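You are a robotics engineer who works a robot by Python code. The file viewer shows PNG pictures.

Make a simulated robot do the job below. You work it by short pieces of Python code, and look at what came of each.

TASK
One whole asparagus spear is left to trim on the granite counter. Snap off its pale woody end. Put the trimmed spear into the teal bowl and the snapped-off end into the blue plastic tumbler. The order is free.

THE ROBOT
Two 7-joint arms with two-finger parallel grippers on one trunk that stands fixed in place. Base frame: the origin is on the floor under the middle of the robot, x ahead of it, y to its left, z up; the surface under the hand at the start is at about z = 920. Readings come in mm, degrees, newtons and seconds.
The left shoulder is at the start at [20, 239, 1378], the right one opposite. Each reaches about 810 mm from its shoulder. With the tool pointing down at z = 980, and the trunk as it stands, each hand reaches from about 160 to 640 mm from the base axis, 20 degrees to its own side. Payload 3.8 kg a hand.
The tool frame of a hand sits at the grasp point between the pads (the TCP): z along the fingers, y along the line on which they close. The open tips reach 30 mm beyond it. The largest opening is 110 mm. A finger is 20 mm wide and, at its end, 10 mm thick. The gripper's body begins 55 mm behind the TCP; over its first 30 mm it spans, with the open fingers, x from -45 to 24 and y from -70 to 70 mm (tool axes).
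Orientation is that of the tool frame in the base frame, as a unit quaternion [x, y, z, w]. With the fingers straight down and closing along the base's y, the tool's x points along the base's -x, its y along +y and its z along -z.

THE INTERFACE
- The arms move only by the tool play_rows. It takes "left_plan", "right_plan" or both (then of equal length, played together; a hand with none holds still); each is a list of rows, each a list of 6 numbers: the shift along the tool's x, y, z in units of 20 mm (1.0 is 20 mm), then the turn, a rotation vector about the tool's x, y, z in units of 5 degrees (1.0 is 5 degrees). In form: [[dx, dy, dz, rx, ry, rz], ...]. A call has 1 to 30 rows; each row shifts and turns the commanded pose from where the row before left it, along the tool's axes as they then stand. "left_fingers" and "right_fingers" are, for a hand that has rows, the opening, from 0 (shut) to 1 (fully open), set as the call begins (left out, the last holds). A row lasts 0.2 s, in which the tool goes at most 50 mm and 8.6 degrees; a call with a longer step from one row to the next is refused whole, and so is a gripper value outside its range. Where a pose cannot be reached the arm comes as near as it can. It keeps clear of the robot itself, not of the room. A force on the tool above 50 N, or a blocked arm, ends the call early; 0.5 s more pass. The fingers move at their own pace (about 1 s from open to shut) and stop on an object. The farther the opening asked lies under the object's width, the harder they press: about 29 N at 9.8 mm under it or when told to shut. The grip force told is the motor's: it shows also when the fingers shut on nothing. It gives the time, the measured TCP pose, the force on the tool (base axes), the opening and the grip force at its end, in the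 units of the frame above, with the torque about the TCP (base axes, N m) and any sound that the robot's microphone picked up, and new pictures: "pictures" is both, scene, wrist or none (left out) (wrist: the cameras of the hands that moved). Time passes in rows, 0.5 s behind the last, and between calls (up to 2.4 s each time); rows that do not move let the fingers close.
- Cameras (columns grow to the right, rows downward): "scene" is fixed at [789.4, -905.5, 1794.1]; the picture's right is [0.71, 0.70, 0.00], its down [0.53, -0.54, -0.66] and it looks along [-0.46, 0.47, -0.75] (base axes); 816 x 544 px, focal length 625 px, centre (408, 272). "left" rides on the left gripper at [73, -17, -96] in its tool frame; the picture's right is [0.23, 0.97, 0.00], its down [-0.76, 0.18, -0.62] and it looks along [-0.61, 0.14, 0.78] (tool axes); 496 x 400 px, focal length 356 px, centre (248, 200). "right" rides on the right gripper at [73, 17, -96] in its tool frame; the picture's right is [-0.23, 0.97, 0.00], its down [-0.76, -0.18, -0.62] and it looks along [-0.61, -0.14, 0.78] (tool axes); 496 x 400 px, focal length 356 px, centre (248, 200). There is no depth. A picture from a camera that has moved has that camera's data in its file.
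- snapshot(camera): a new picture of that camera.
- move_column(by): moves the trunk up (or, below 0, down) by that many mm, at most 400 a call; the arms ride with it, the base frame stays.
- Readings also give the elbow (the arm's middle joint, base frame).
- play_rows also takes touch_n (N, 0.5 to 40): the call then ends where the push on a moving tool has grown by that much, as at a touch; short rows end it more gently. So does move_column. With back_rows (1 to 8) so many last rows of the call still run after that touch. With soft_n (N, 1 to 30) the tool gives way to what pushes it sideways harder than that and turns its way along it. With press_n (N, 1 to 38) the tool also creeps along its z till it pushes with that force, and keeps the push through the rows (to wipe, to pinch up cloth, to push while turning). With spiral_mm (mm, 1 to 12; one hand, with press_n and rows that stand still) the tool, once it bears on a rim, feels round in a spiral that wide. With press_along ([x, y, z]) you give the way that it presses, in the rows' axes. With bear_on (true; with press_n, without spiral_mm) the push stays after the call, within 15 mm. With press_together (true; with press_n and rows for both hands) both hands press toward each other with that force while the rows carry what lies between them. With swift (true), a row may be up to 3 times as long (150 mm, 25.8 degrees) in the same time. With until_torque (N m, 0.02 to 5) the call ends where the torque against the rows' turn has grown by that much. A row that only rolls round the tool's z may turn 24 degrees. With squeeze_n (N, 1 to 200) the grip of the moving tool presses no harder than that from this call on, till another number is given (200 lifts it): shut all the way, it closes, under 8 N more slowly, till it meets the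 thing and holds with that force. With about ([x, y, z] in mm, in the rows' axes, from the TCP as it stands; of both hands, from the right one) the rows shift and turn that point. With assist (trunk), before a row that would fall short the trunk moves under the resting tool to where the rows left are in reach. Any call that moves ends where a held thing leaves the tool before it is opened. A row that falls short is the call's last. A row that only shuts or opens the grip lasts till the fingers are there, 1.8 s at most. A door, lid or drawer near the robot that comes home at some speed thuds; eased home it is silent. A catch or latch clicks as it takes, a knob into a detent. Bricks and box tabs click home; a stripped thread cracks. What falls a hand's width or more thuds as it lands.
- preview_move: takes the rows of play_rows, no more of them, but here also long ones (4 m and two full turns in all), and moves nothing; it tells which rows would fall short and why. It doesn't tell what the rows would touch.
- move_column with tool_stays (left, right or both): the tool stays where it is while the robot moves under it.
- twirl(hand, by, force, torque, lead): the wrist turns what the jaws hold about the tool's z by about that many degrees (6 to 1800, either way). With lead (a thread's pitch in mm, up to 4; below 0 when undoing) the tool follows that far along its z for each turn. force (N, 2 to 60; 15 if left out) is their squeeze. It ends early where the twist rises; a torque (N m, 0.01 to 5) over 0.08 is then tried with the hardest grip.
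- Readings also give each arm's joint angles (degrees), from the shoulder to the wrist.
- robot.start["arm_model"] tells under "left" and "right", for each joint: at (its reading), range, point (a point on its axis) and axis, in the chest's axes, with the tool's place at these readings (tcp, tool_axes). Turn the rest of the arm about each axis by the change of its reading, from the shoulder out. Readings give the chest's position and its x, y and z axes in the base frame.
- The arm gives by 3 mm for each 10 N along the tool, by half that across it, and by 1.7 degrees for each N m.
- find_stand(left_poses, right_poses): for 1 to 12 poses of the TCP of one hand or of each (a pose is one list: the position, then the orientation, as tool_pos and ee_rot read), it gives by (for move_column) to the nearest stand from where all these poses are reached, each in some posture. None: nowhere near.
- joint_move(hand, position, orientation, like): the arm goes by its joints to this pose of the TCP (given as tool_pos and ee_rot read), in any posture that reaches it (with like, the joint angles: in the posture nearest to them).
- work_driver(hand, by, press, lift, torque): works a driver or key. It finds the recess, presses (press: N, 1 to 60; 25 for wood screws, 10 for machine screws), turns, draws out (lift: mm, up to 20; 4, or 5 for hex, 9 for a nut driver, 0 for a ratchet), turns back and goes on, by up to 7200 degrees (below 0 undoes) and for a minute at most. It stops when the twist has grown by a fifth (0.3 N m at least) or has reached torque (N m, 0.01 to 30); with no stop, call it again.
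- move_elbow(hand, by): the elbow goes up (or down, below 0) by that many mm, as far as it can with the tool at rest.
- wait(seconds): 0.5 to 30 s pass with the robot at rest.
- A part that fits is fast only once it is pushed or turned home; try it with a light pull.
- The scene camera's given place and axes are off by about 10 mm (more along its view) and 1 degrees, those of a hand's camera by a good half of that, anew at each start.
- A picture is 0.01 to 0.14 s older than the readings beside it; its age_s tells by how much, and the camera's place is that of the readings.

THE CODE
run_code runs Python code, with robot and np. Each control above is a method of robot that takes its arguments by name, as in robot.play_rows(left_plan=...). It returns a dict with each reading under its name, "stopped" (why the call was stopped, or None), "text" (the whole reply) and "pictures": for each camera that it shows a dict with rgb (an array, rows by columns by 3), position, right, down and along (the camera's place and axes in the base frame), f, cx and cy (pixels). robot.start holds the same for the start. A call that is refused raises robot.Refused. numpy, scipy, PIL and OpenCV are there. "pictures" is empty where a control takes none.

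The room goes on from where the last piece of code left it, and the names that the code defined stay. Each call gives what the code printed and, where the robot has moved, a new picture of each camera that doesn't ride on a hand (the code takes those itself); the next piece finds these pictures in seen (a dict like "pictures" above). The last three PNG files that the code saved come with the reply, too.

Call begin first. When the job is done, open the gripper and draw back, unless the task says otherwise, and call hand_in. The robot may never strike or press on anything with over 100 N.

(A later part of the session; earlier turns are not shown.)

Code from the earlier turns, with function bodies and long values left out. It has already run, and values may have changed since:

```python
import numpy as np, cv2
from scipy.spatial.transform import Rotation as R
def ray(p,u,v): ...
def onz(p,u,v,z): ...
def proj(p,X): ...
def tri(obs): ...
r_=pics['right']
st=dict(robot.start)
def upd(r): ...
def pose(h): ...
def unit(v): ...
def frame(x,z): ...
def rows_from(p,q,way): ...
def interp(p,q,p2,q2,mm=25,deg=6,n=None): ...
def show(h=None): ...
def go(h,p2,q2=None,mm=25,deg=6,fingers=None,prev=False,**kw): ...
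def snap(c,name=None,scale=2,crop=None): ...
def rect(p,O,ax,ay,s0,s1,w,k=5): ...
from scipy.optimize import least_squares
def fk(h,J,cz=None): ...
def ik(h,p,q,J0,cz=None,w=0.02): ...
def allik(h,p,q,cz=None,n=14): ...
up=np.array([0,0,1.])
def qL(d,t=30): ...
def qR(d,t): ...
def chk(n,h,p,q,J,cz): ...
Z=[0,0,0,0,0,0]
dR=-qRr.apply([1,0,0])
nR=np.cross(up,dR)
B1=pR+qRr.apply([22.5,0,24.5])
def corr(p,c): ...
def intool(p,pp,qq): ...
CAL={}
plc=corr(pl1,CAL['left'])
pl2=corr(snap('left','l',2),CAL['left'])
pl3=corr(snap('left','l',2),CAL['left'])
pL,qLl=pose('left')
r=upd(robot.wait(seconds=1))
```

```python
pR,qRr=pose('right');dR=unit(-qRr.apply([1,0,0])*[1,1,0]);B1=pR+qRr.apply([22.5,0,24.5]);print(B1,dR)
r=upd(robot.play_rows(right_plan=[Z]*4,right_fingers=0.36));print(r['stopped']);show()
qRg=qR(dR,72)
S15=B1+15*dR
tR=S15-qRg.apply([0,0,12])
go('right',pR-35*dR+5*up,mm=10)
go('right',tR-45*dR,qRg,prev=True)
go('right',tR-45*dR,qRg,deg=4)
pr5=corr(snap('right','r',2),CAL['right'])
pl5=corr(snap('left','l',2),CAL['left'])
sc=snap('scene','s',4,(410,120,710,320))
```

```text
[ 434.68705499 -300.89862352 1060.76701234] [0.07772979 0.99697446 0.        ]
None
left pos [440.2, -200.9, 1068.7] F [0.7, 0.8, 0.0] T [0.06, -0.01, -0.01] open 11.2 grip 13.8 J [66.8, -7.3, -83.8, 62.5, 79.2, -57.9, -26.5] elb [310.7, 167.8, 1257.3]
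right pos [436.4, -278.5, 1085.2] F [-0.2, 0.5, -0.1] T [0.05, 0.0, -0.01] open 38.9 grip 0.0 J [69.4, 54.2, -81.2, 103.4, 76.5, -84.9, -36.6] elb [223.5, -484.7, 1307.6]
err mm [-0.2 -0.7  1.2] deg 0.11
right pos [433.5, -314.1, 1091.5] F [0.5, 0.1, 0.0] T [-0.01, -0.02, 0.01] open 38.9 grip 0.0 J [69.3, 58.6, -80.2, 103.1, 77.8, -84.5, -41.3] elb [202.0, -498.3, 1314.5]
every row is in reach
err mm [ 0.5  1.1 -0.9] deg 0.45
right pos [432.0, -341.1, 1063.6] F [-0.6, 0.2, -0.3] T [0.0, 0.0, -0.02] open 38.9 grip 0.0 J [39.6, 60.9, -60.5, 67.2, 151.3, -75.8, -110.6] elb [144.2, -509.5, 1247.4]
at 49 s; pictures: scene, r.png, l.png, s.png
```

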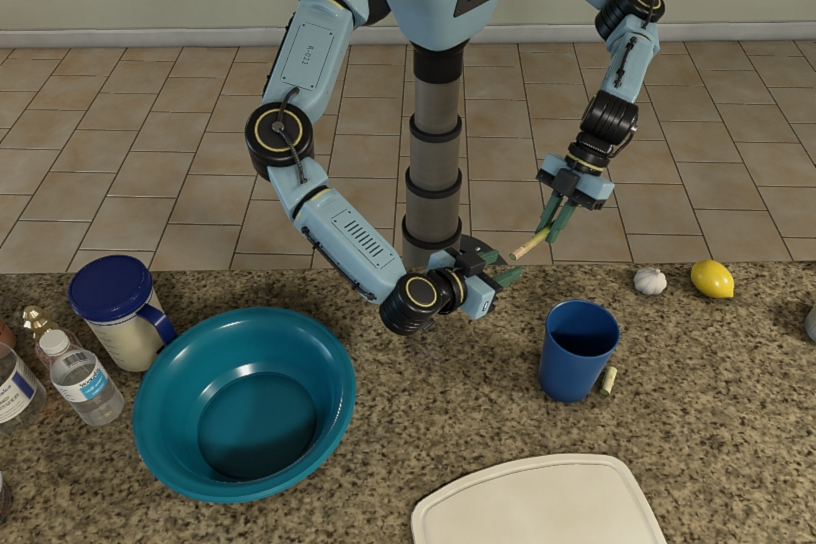

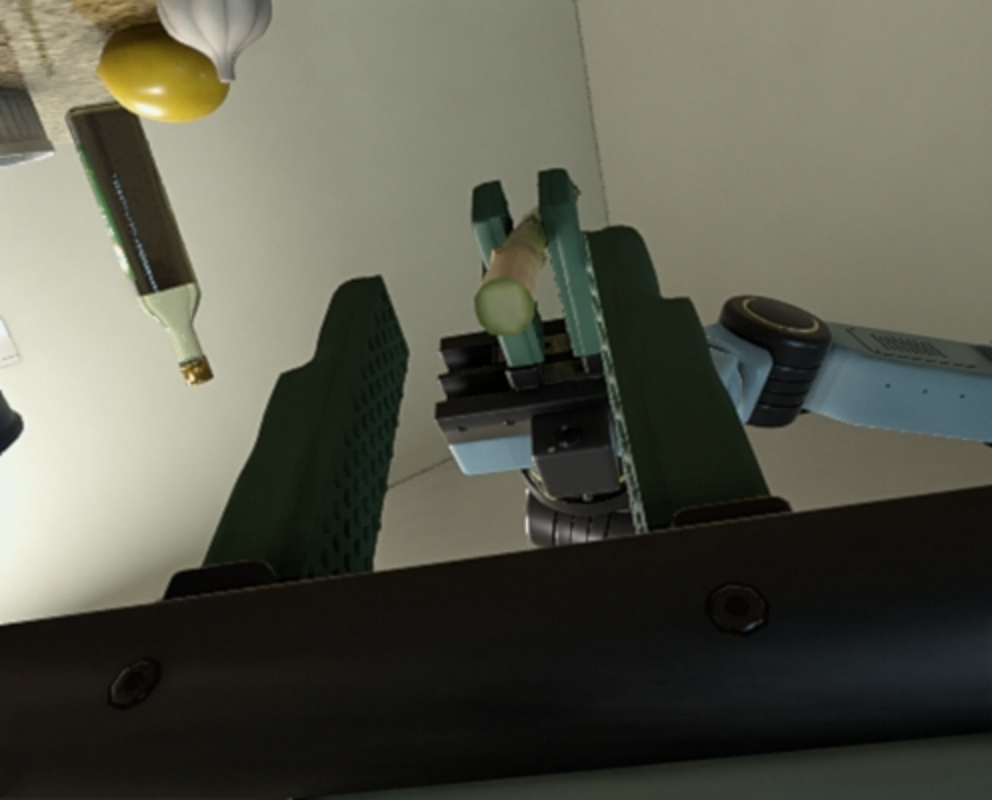

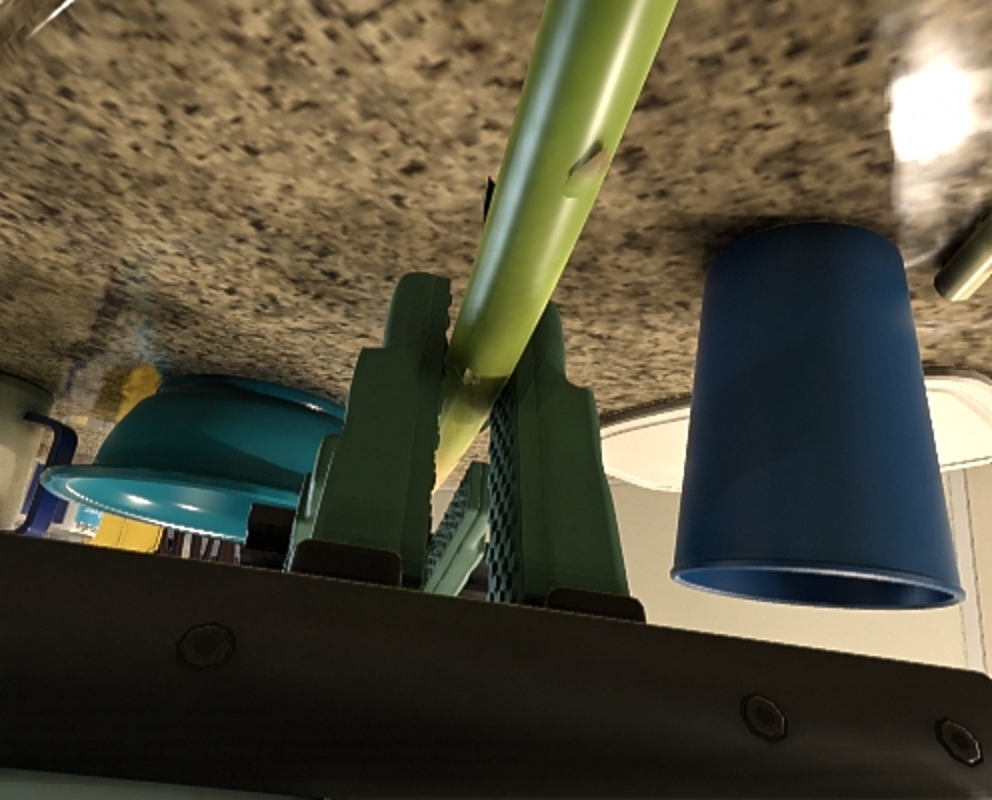

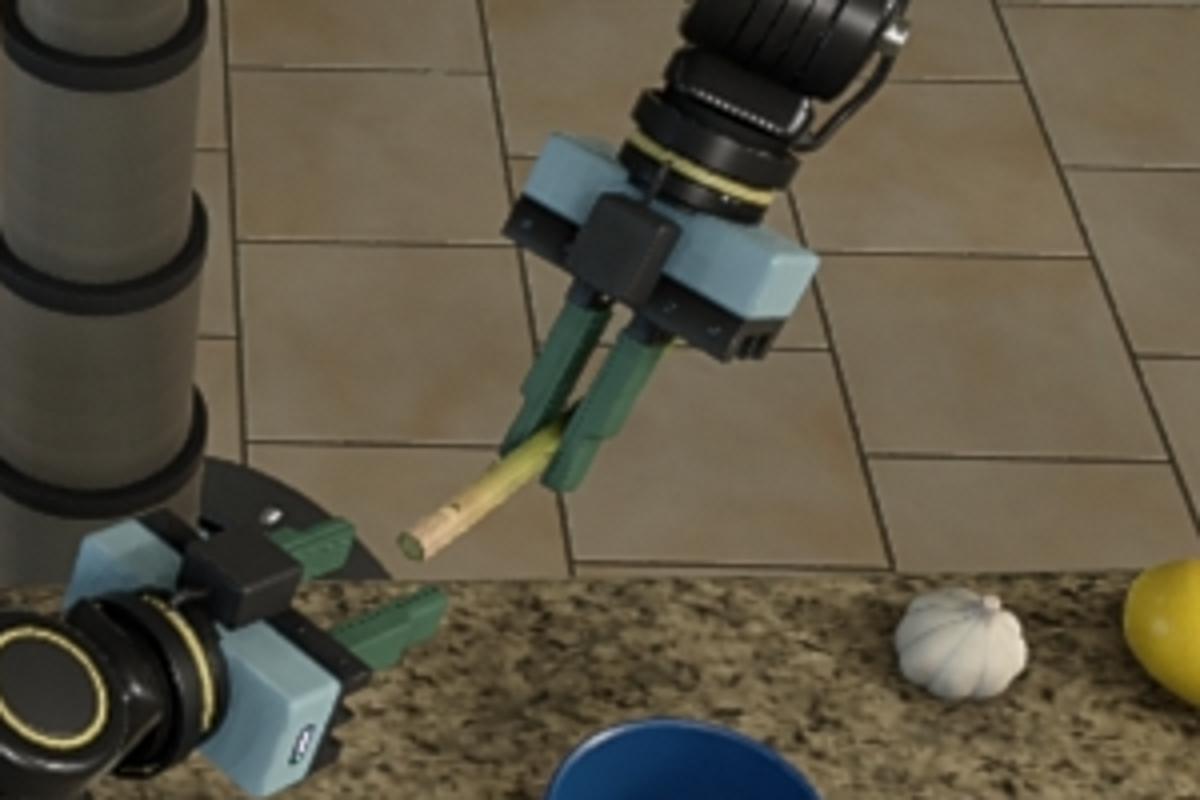

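```python
print(proj(pr5,B1)*2)
o,dd=ray(pr5,252,153);X=o+dd*((B1-o)@dR)/(dd@dR);print(X,X-B1)
r=upd(robot.move_elbow(hand='right',by=-60));print(r['stopped']);show('right')
pr6=corr(snap('right','r',2),CAL['right'])
print(proj(pr6,X)*2)
```

```text
[501.03715506 316.66914522]
[ 433.56697733 -300.81129591 1058.56291307] [-1.12007765  0.08732761 -2.20409927]
None
right pos [431.7, -341.5, 1063.9] F [0.5, 0.4, 0.5] T [0.02, -0.02, 0.01] open 38.9 grip 0.0 J [22.7, 49.2, -22.3, 66.5, 125.7, -87.1, -98.7] elb [130.8, -473.0, 1186.1]
[504.89630499 308.27077955]
at 51 s; pictures: scene, r.png
```

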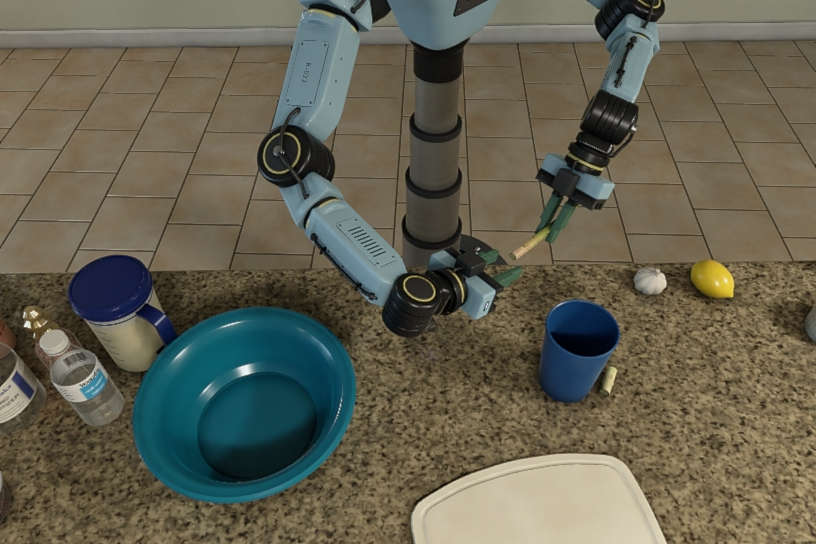

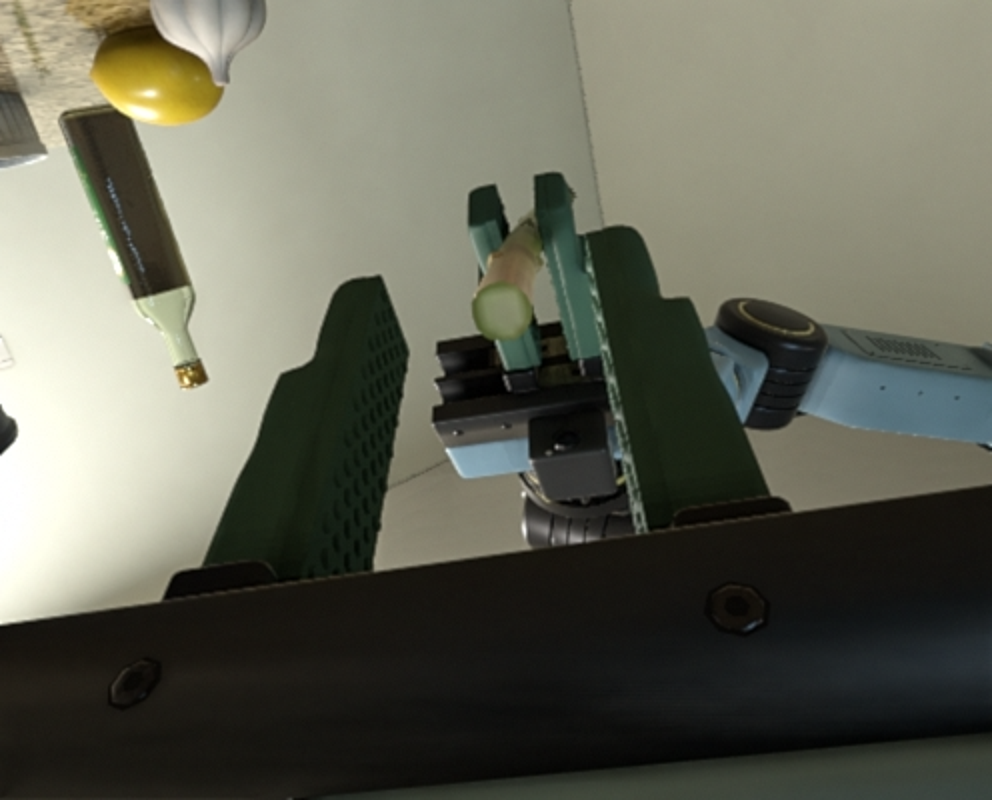

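```python
B2=np.array([434.1,-300.8,1059.3])
tR=B2+13*dR-qRg.apply([0,0,12])
go('right',tR,qRg,mm=5,touch_n=5)
pr7=corr(snap('right','r',2),CAL['right'])
pR,qRr=pose('right');print(qRr.inv().apply(B2-pR),proj(pr7,B2)*2)
sc=snap('scene','s',6,(450,160,650,310))
```

```text
err mm [-0.5  0.1  1.4] deg 0.32
right pos [433.7, -299.1, 1064.4] F [0.4, -0.1, 0.4] T [-0.01, 0.01, 0.01] open 38.9 grip 0.1 J [20.7, 47.7, -22.7, 74.0, 123.9, -81.0, -94.1] elb [125.8, -468.5, 1175.0]
[ 5.36314420e+00 -5.44675518e-01  3.59203157e-03] [466.66979117 373.62041072]
at 53 s; pictures: scene, r.png, s.png
```

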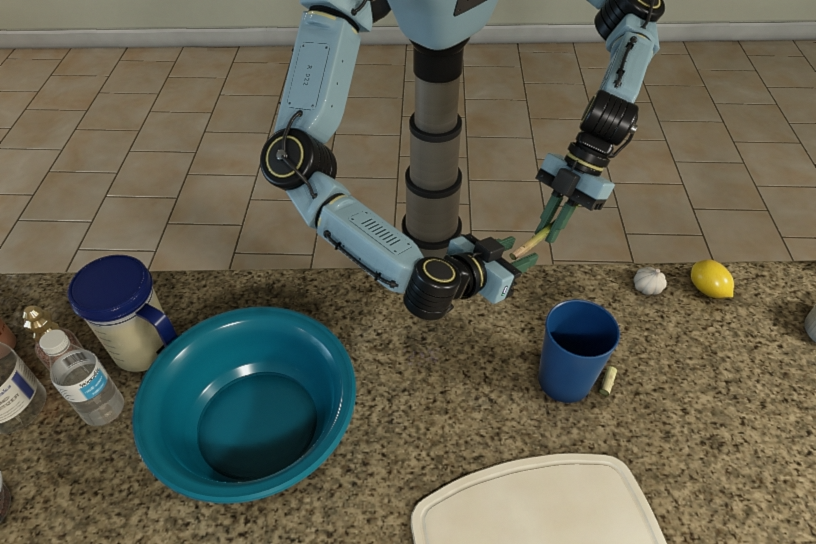

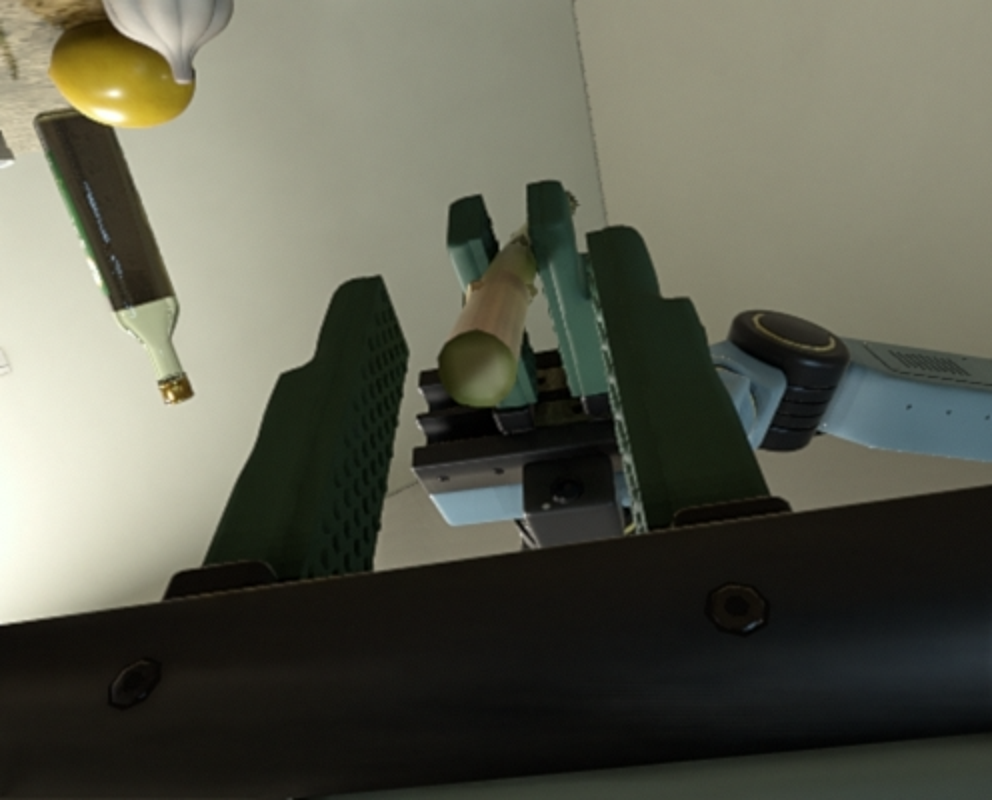

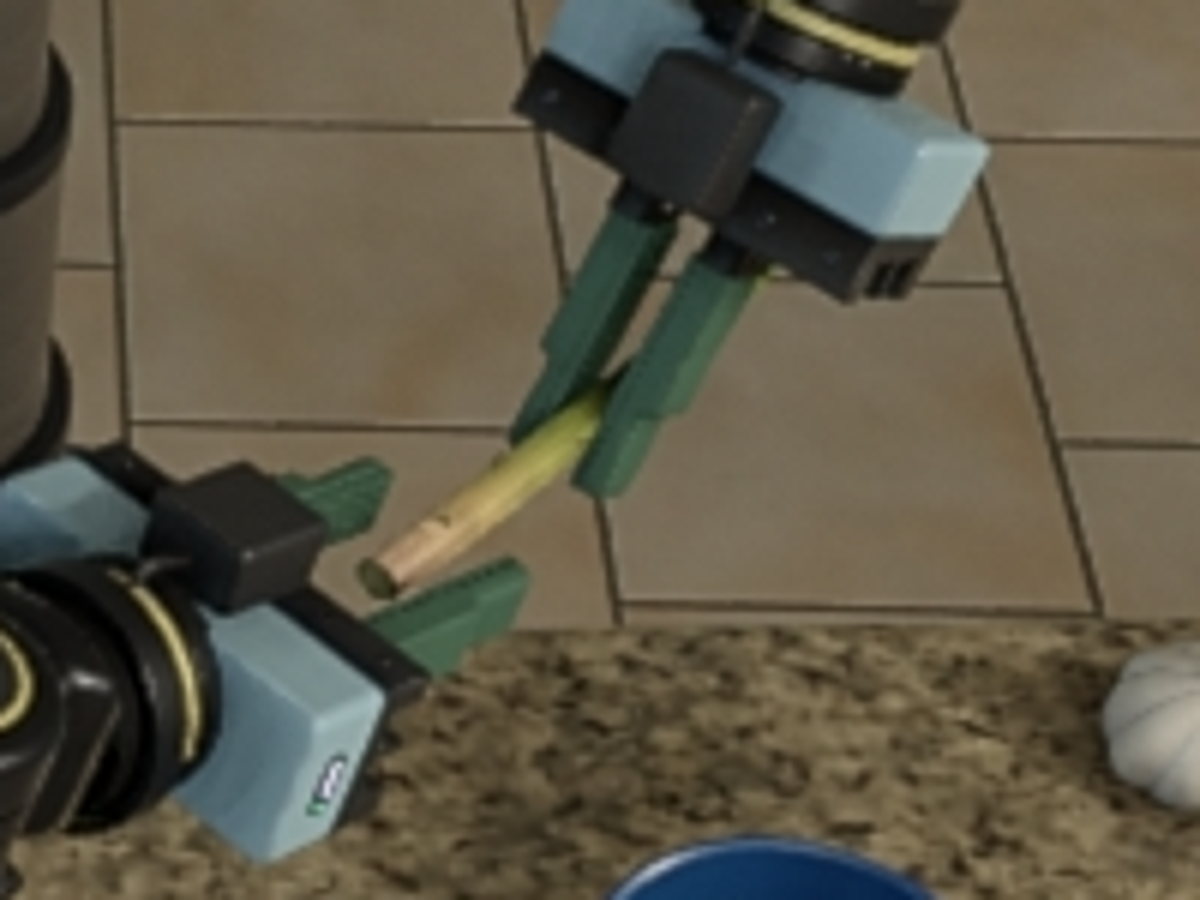

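```python
r=upd(robot.play_rows(right_plan=[[1.5/20,0.8/20,0.5/20,0,0,0],Z]))
r=upd(robot.play_rows(right_plan=[Z]*9,right_fingers=0.0,squeeze_n=26));print(r['stopped']);show()
pr8=corr(snap('right','r',2),CAL['right'])
sc=snap('scene','s',6,(450,160,650,310))
def arc(h,c,ang,n):
    p,q=pose(h);way=[]
    for i in range(1,n+1):
        Rb=R.from_rotvec(up*np.radians(ang*i/n));way.append((c+Rb.apply(p-c),Rb*q))
    return rows_from(p,q,way)
Cb=B2+58*dR
print(robot.preview_move(right_plan=arc('right',Cb,-40,20),left_plan=arc('left',Cb,25,20))['text'])
```

```text
None
left pos [439.8, -200.7, 1068.8] F [-1.8, 1.7, 1.1] T [0.0, 0.02, -0.16] open 11.2 grip 13.9 J [66.8, -7.2, -83.7, 62.6, 79.4, -58.1, -26.8] elb [310.2, 168.4, 1254.9]
right pos [433.1, -299.3, 1062.0] F [2.1, -1.4, 0.4] T [-0.02, 0.0, -0.07] open 12.6 grip 23.6 J [20.5, 47.6, -22.6, 73.8, 123.9, -80.9, -94.3] elb [125.8, -468.5, 1175.0]
every row is in reach
at 56 s; pictures: scene, r.png, s.png
```

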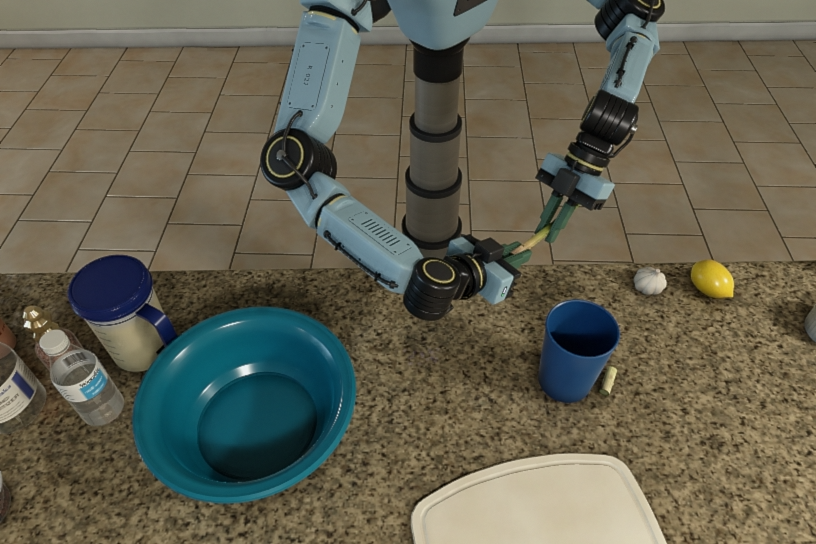

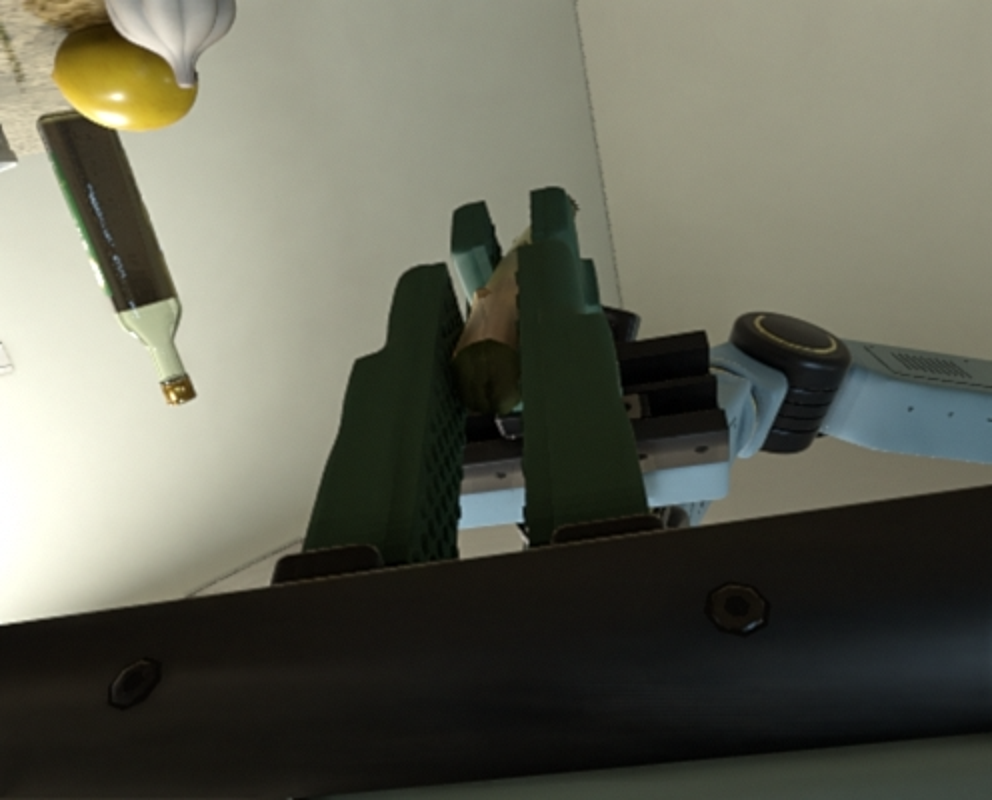

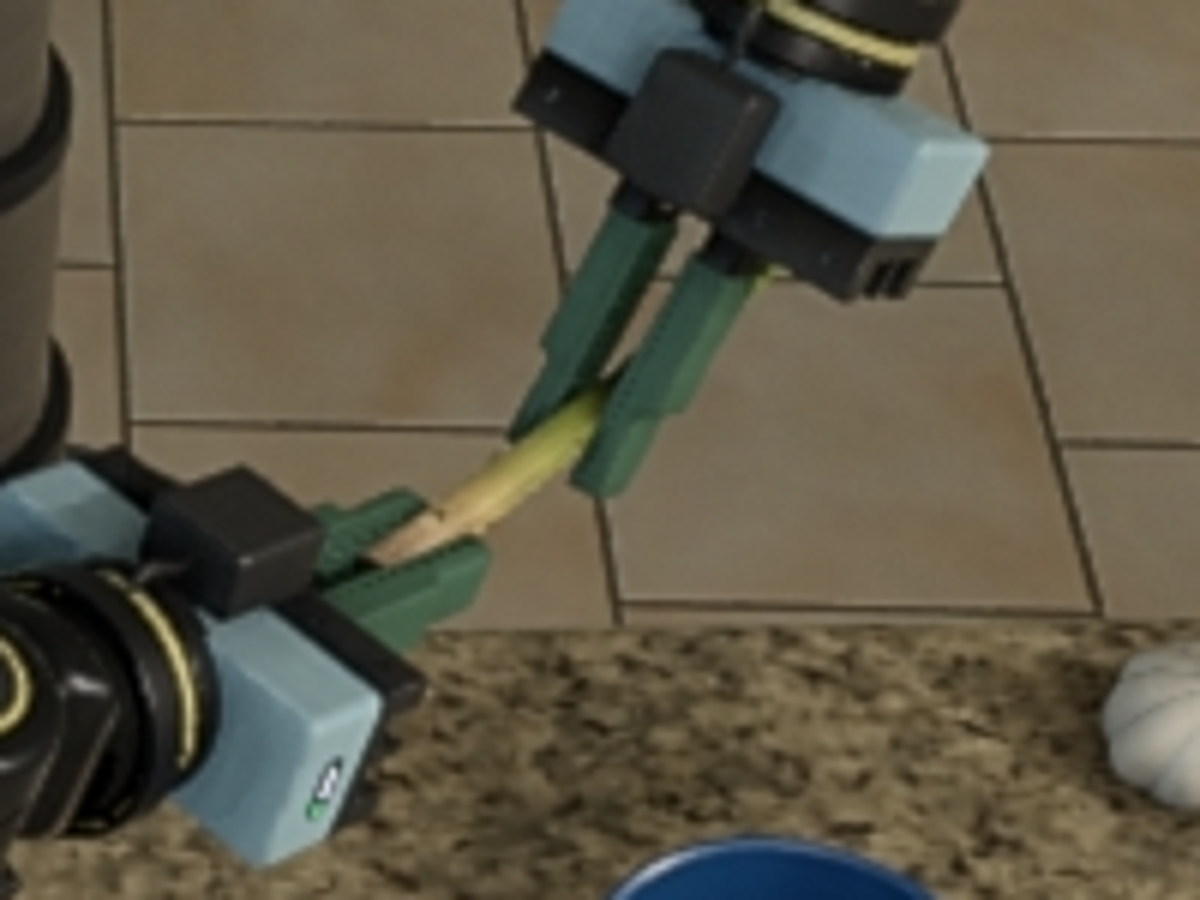

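```python
def shift(h,v):
    p,q=pose(h);return rows_from(p,q,[(p+np.array(v,float),q)])
def loads(tag=''):
    pl_,_=pose('left');pr_,_=pose('right')
    FL=np.array(st['left_force']);FR=np.array(st['right_force']);e=unit((pl_-pr_)*[1,1,0]);n=np.cross(up,e)
    F=(FR-FL)/2
    print(tag,'tension %.1f shear(n) %.1f vert %.1f'%(F@e,F@n,F[2]),'M_R %.2f M_L %.2f'%(st['right_wrist_torque'][2],-st['left_wrist_torque'][2]),'open',st['right_opening'],st['left_opening'],'grip',st['right_gripper_force'],st['left_gripper_force'],'yawR %.1f yawL %.1f'%tuple(np.degrees(np.arctan2(*(pose(h)[1].apply([0,sg,0])[[1,0]]))) for h,sg in(('right',1),('left',-1))),{k:v for k,v in st.items() if 'sound' in k or 'hear' in k})
r=upd(robot.play_rows(right_plan=shift('right',[1.3,0.5,0])+[Z]*4));loads('relief')
r=upd(robot.play_rows(left_plan=[Z]*5,left_fingers=0.0,squeeze_n=22));loads('firm')
Cb=B2+55*dR
def bend(aR,aL,n=3,still=4):
    r=upd(robot.play_rows(right_plan=arc('right',Cb,-aR,n)+[Z]*still,left_plan=arc('left',Cb,aL,n)+[Z]*still))
    ex=[ln for ln in r['text'].split('\n') if not ln.startswith(('left_','right_','chest','trunk','t:'))]
    loads(str(r['stopped'] or '')+' '.join(ex));return r
bend(2.5,1.5);bend(2.5,1.5)
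sc=snap('scene','s',6,(450,160,650,310))
```

```text
relief tension -2.5 shear(n) -0.5 vert -0.1 M_R 0.05 M_L 0.02 open 12.6 11.2 grip 23.1 13.9 yawR 175.2 yawL 178.6 {}
firm tension -2.1 shear(n) 1.1 vert -0.1 M_R 0.09 M_L 0.01 open 12.6 10.7 grip 23.6 19.3 yawR 175.5 yawL 178.6 {}
left joints allow a turn about the tool's z of: [150.0, -200.0] right joints allow a turn about the tool's z of: [280.0, -80.0] tension 0.3 shear(n) 1.5 vert -0.5 M_R 0.26 M_L 0.11 open 12.6 10.7 grip 23.2 19.2 yawR 173.1 yawL 179.9 {}
left joints allow a turn about the tool's z of: [150.0, -200.0] right joints allow a turn about the tool's z of: [280.0, -80.0] tension 0.3 shear(n) -0.3 vert -0.3 M_R 0.00 M_L -0.02 open 12.6 10.7 grip 23.9 19.9 yawR 170.3 yawL -178.5 {}
at 61 s; pictures: scene, s.png
```

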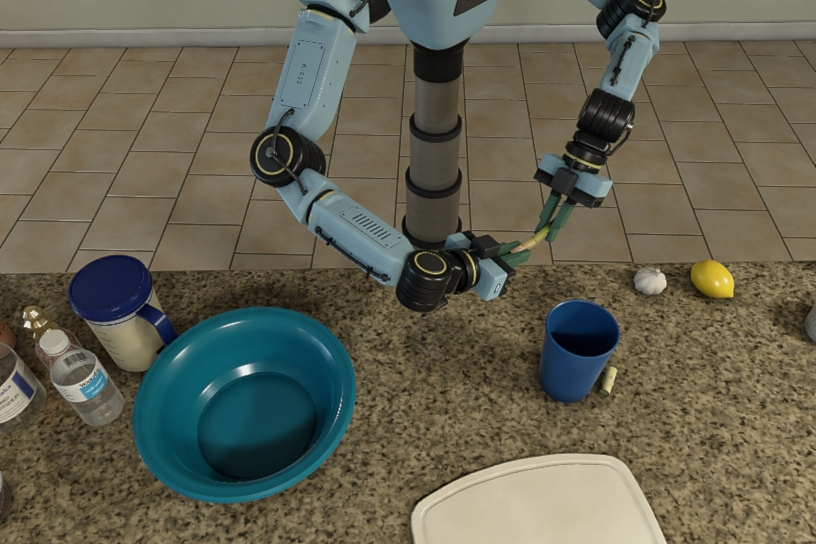

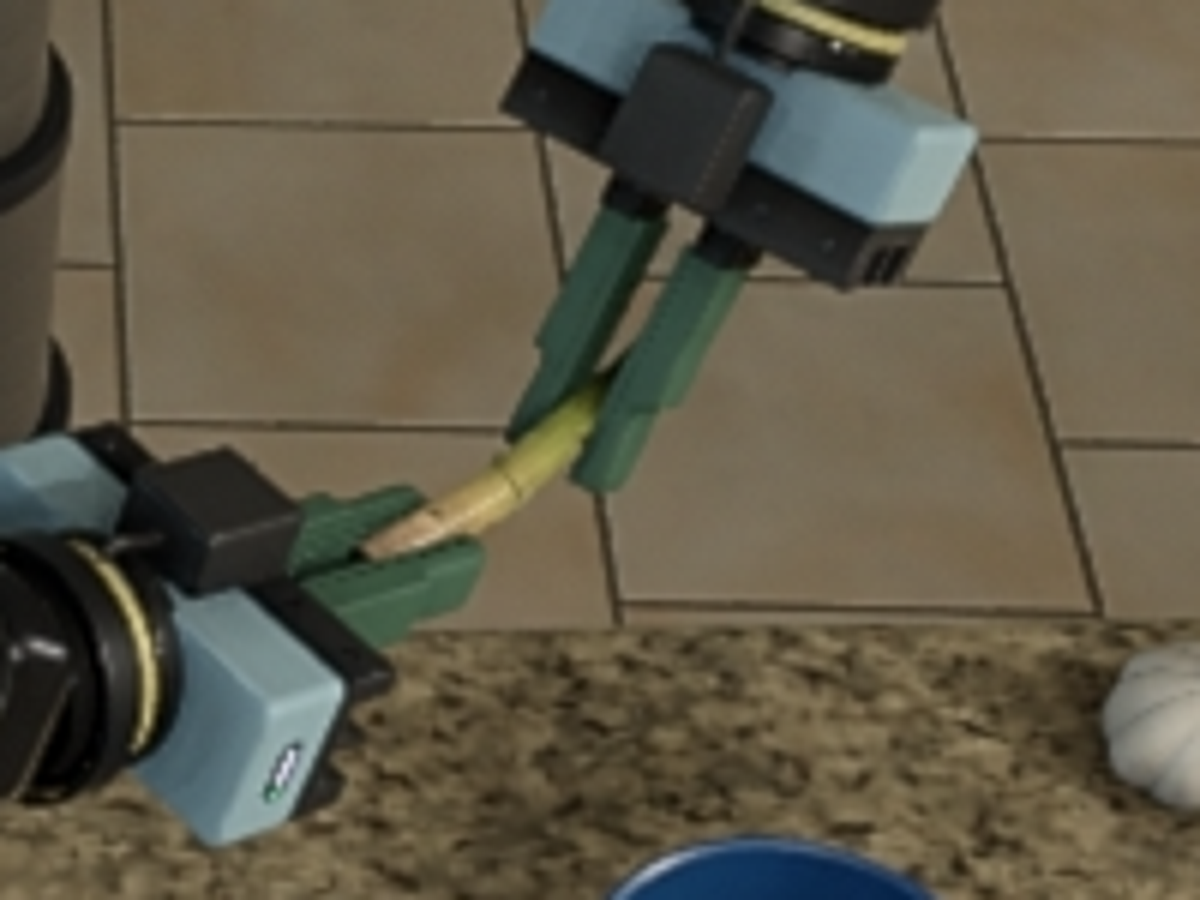

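```python
pR,qRr=pose('right');e=unit(qRr.apply([0,0,1])*[1,1,0])
go('right',pR-12*e,mm=2,touch_n=5);loads()
go('right',pR-50*e,mm=8,touch_n=5);loads()
pr9=corr(snap('right','r',2),CAL['right'])
pl9=corr(snap('left','l',2),CAL['left'])
sc=snap('scene','s',6,(450,160,650,310))
```

```text
err mm [ 1.4 -0.2 -0.4] deg 0.23
right pos [428.8, -309.7, 1061.2] F [-0.3, -0.1, 0.2] T [0.0, -0.02, 0.01] open 12.6 grip 23.5 J [15.3, 49.7, -19.4, 77.8, 124.9, -75.9, -93.1] elb [102.5, -479.2, 1178.8]
 tension -0.2 shear(n) -0.2 vert -0.1 M_R 0.01 M_L -0.01 open 12.6 10.7 grip 23.5 19.3 yawR 170.5 yawL -178.5 {}
err mm [-1.   0.2  1.2] deg 0.18
right pos [420.0, -346.8, 1062.8] F [-1.3, 0.5, -0.1] T [0.0, 0.03, 0.03] open 12.6 grip 23.4 J [15.0, 51.5, -17.1, 73.1, 126.7, -81.1, -96.3] elb [103.1, -487.2, 1187.1]
 tension 0.4 shear(n) 0.5 vert -0.1 M_R 0.03 M_L 0.03 open 12.6 10.7 grip 23.4 18.7 yawR 170.4 yawL -178.5 {}
at 65 s; pictures: scene, r.png, l.png, s.png
```

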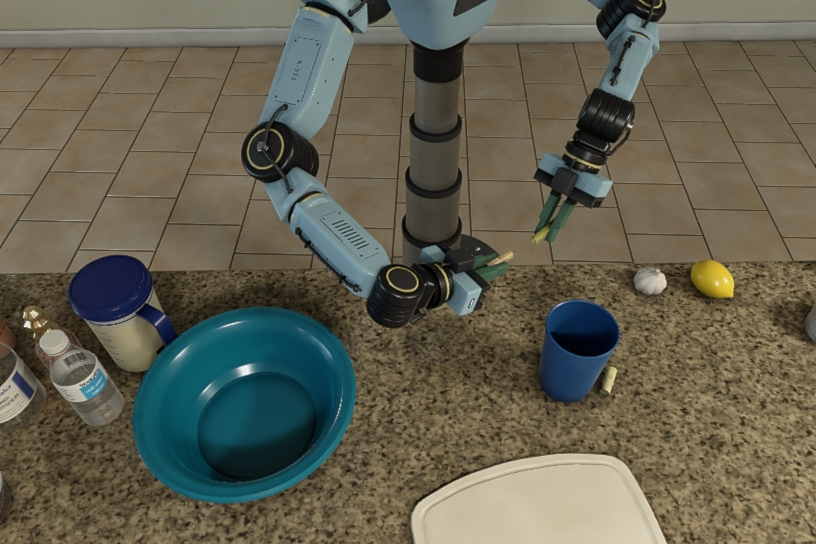

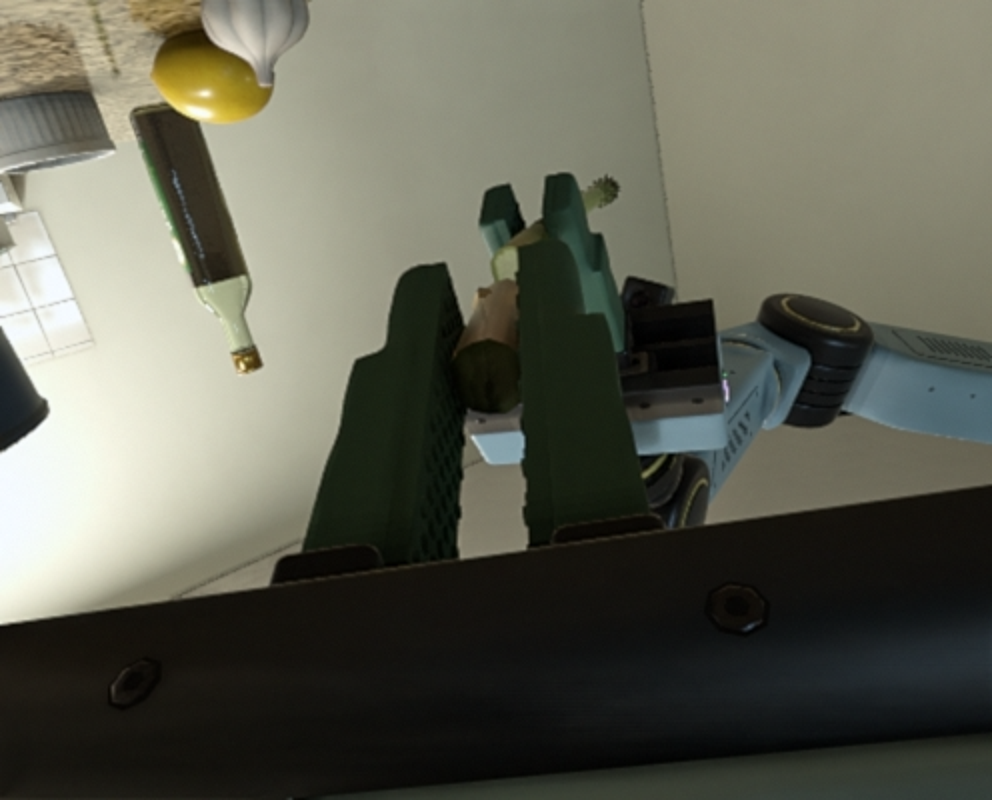

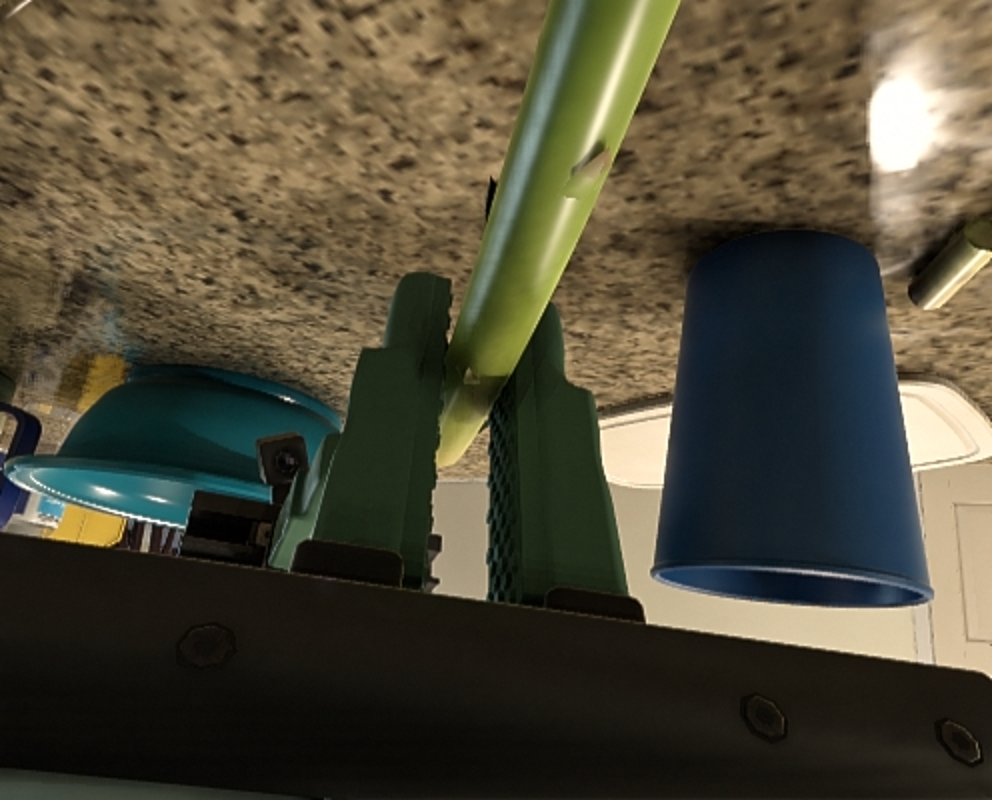

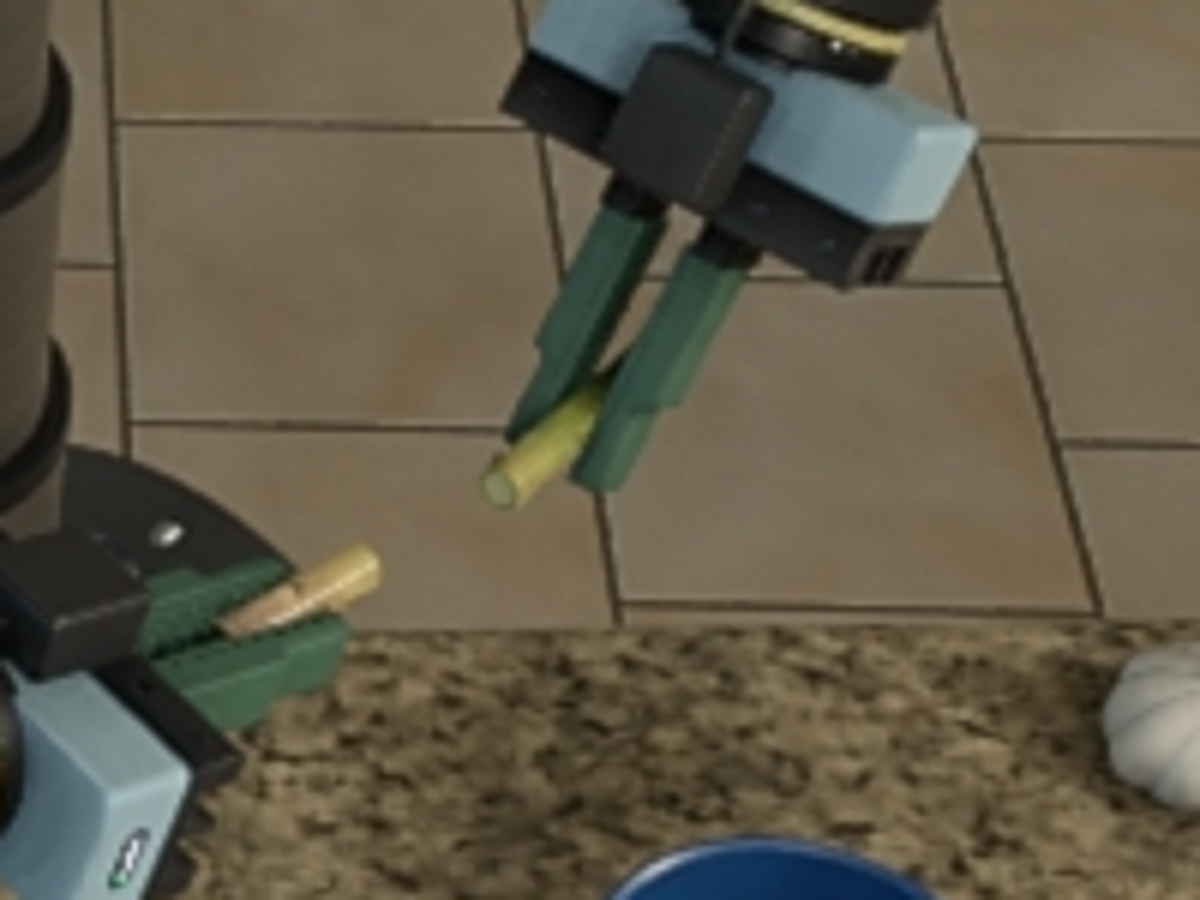

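```python
qD=frame([-1,0,0],[0,0,-1])
go('right',[430,-385,1110],mm=15)
go('right',[470,-385,1175],qD,prev=True)
go('right',[470,-385,1175],qD,deg=5)
pt1=corr(snap('right','r0',2),CAL['right'])
go('right',[592,-346,1160],qD,prev=True)
go('right',[592,-346,1160],qD,mm=15)
pt2=corr(snap('right','r',2),CAL['right'])
```

```text
err mm [-0.5 -0.9  1.6] deg 0.1
right pos [429.5, -385.9, 1111.6] F [-0.4, -0.3, 0.2] T [0.01, 0.02, -0.02] open 12.6 grip 23.1 J [19.8, 55.9, -16.7, 70.3, 129.7, -86.4, -93.8] elb [110.9, -503.1, 1209.7]
every row is in reach
err mm [ 1.1  0.7 -1.5] deg 0.47
right pos [471.1, -384.3, 1173.5] F [0.6, 0.2, -1.0] T [0.01, -0.02, 0.0] open 12.6 grip 23.5 J [58.4, 55.0, -47.0, 91.3, 72.4, -106.4, 27.3] elb [204.2, -489.8, 1289.7]
every row is in reach
err mm [ 0.1  0.4 -0.5] deg 0.2
right pos [592.1, -345.6, 1159.5] F [0.3, -0.4, -1.0] T [0.02, 0.01, 0.01] open 12.6 grip 23.1 J [72.0, 31.7, -53.1, 52.7, 61.0, -100.9, 13.2] elb [296.8, -388.0, 1309.2]
at 73 s; pictures: scene, r0.png, r.png
```

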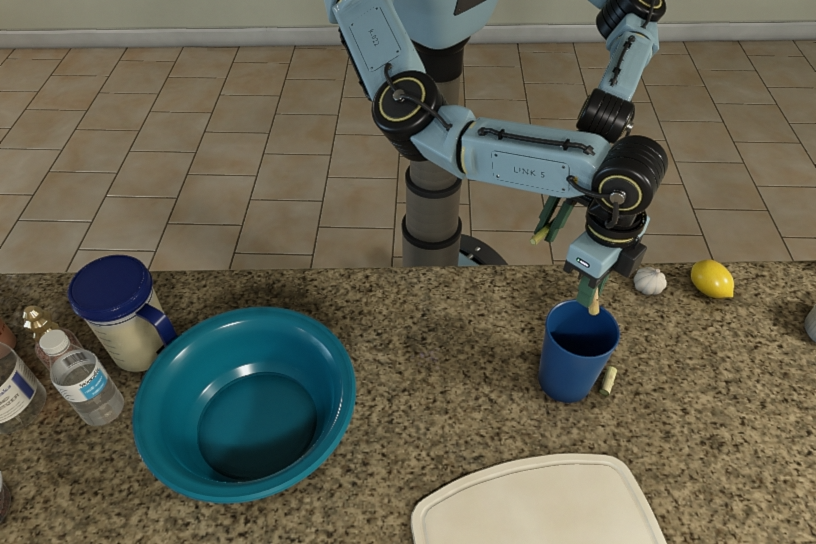

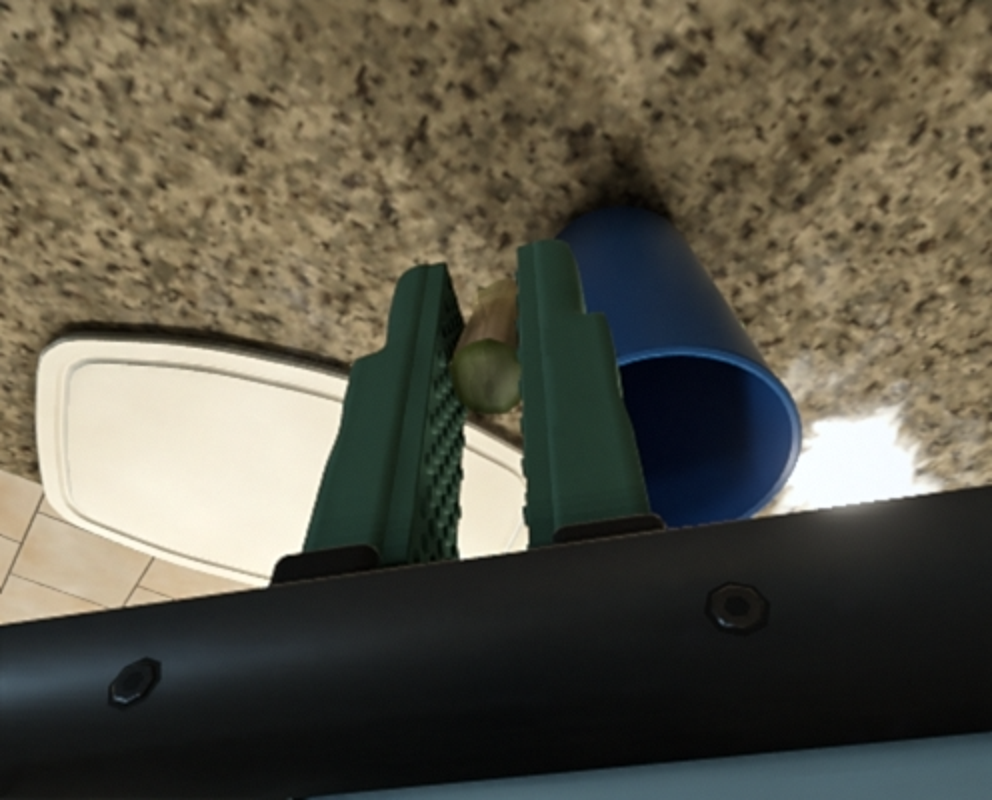

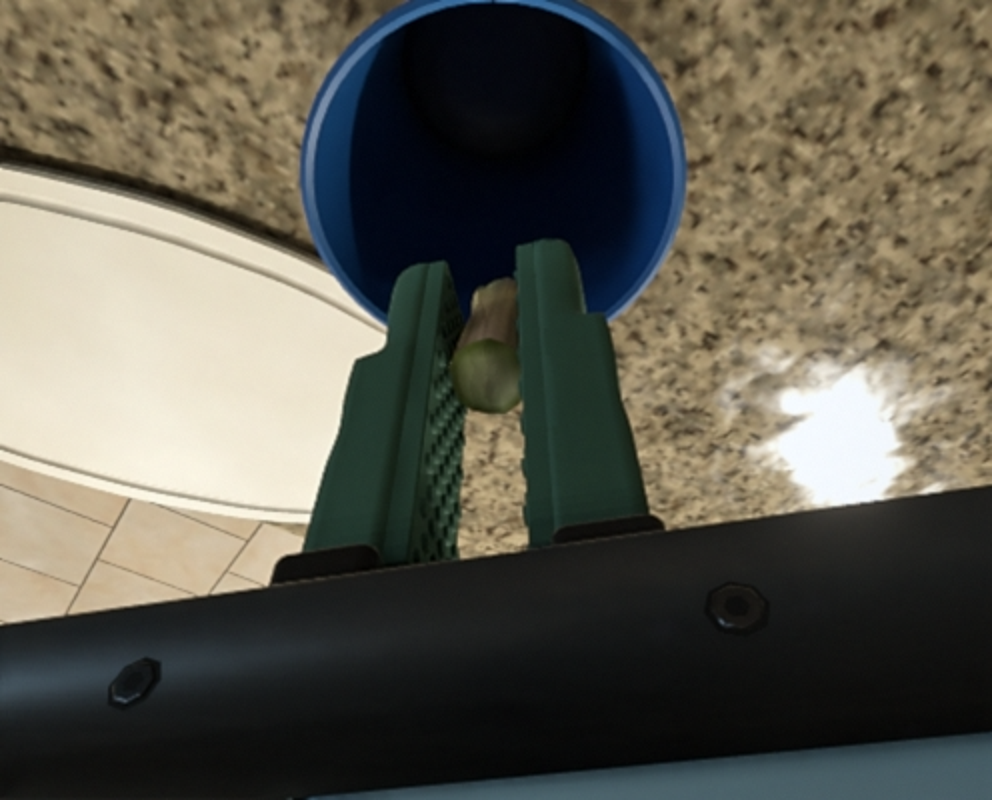

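```python
def fitrim(obs,x0):
    def f(x): return [np.linalg.norm(onz(p,u/2,v/2,x[2])[:2]-x[:2])-x[3] for p,pts in obs for u,v in pts]
    o=least_squares(f,x0);return o.x.round(1),np.round(o.fun,1)
print(fitrim([(pt1,[(620,357),(680,346),(750,358),(790,397),(802,440),(790,480),(750,516)]),(pt2,[(300,185),(313,110),(350,45),(410,0),(575,0),(640,48),(676,110),(687,170),(672,245),(615,320),(385,330),(325,265)])],[599,-346,1062,47]))
go('right',[597,-346,1025],qD,prev=True)
```

```text
(array([ 603.7, -347.5, 1060.3,   55. ]), array([-0.9,  0.1,  1.5,  0.3,  0.8,  1.2, -1.2, -0. , -0.7, -0. ,  0.3,
       -0. , -0.3, -0.7, -0.7, -0.6,  0.1,  0.9,  0.1]))
every row is in reach
at 73 s; pictures: scene
```

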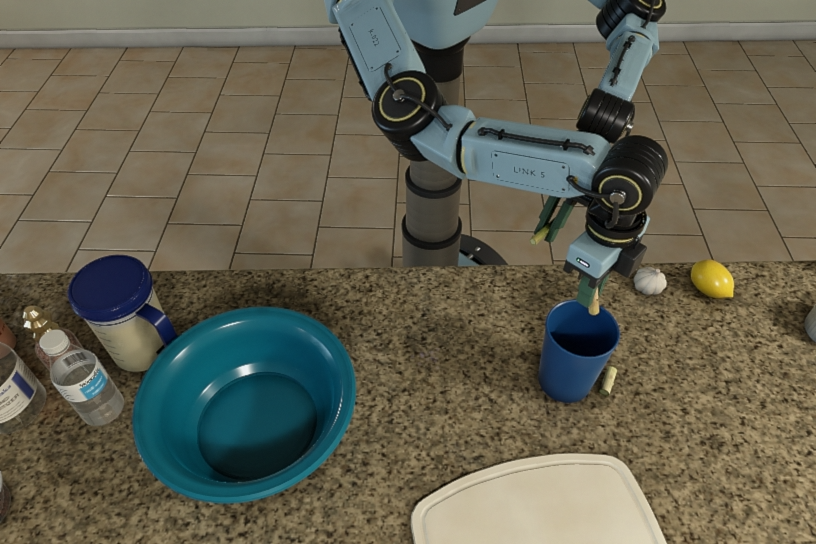

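```python
go('right',[598,-347,1110],qD,mm=12)
go('right',[598,-347,1022],qD,mm=5,touch_n=4)
pt3=corr(snap('right','r',2),CAL['right'])
sc=snap('scene','s',5,(490,240,690,420))
```

```text
err mm [ 1.1 -0.8  1.1] deg 0.28
right pos [599.1, -347.8, 1111.1] F [-0.1, 0.9, -0.5] T [0.01, 0.02, -0.03] open 12.6 grip 23.9 J [69.1, 29.0, -53.6, 46.1, 59.2, -94.5, 9.9] elb [300.5, -373.8, 1290.5]
err mm [-1.6 -0.9  0.5] deg 0.53
right pos [596.4, -347.9, 1022.5] F [0.6, 0.2, -0.3] T [0.04, 0.03, -0.06] open 12.6 grip 23.4 J [63.8, 24.2, -53.7, 35.0, 56.8, -83.6, 5.5] elb [298.4, -348.2, 1261.7]
at 79 s; pictures: scene, r.png, s.png
```

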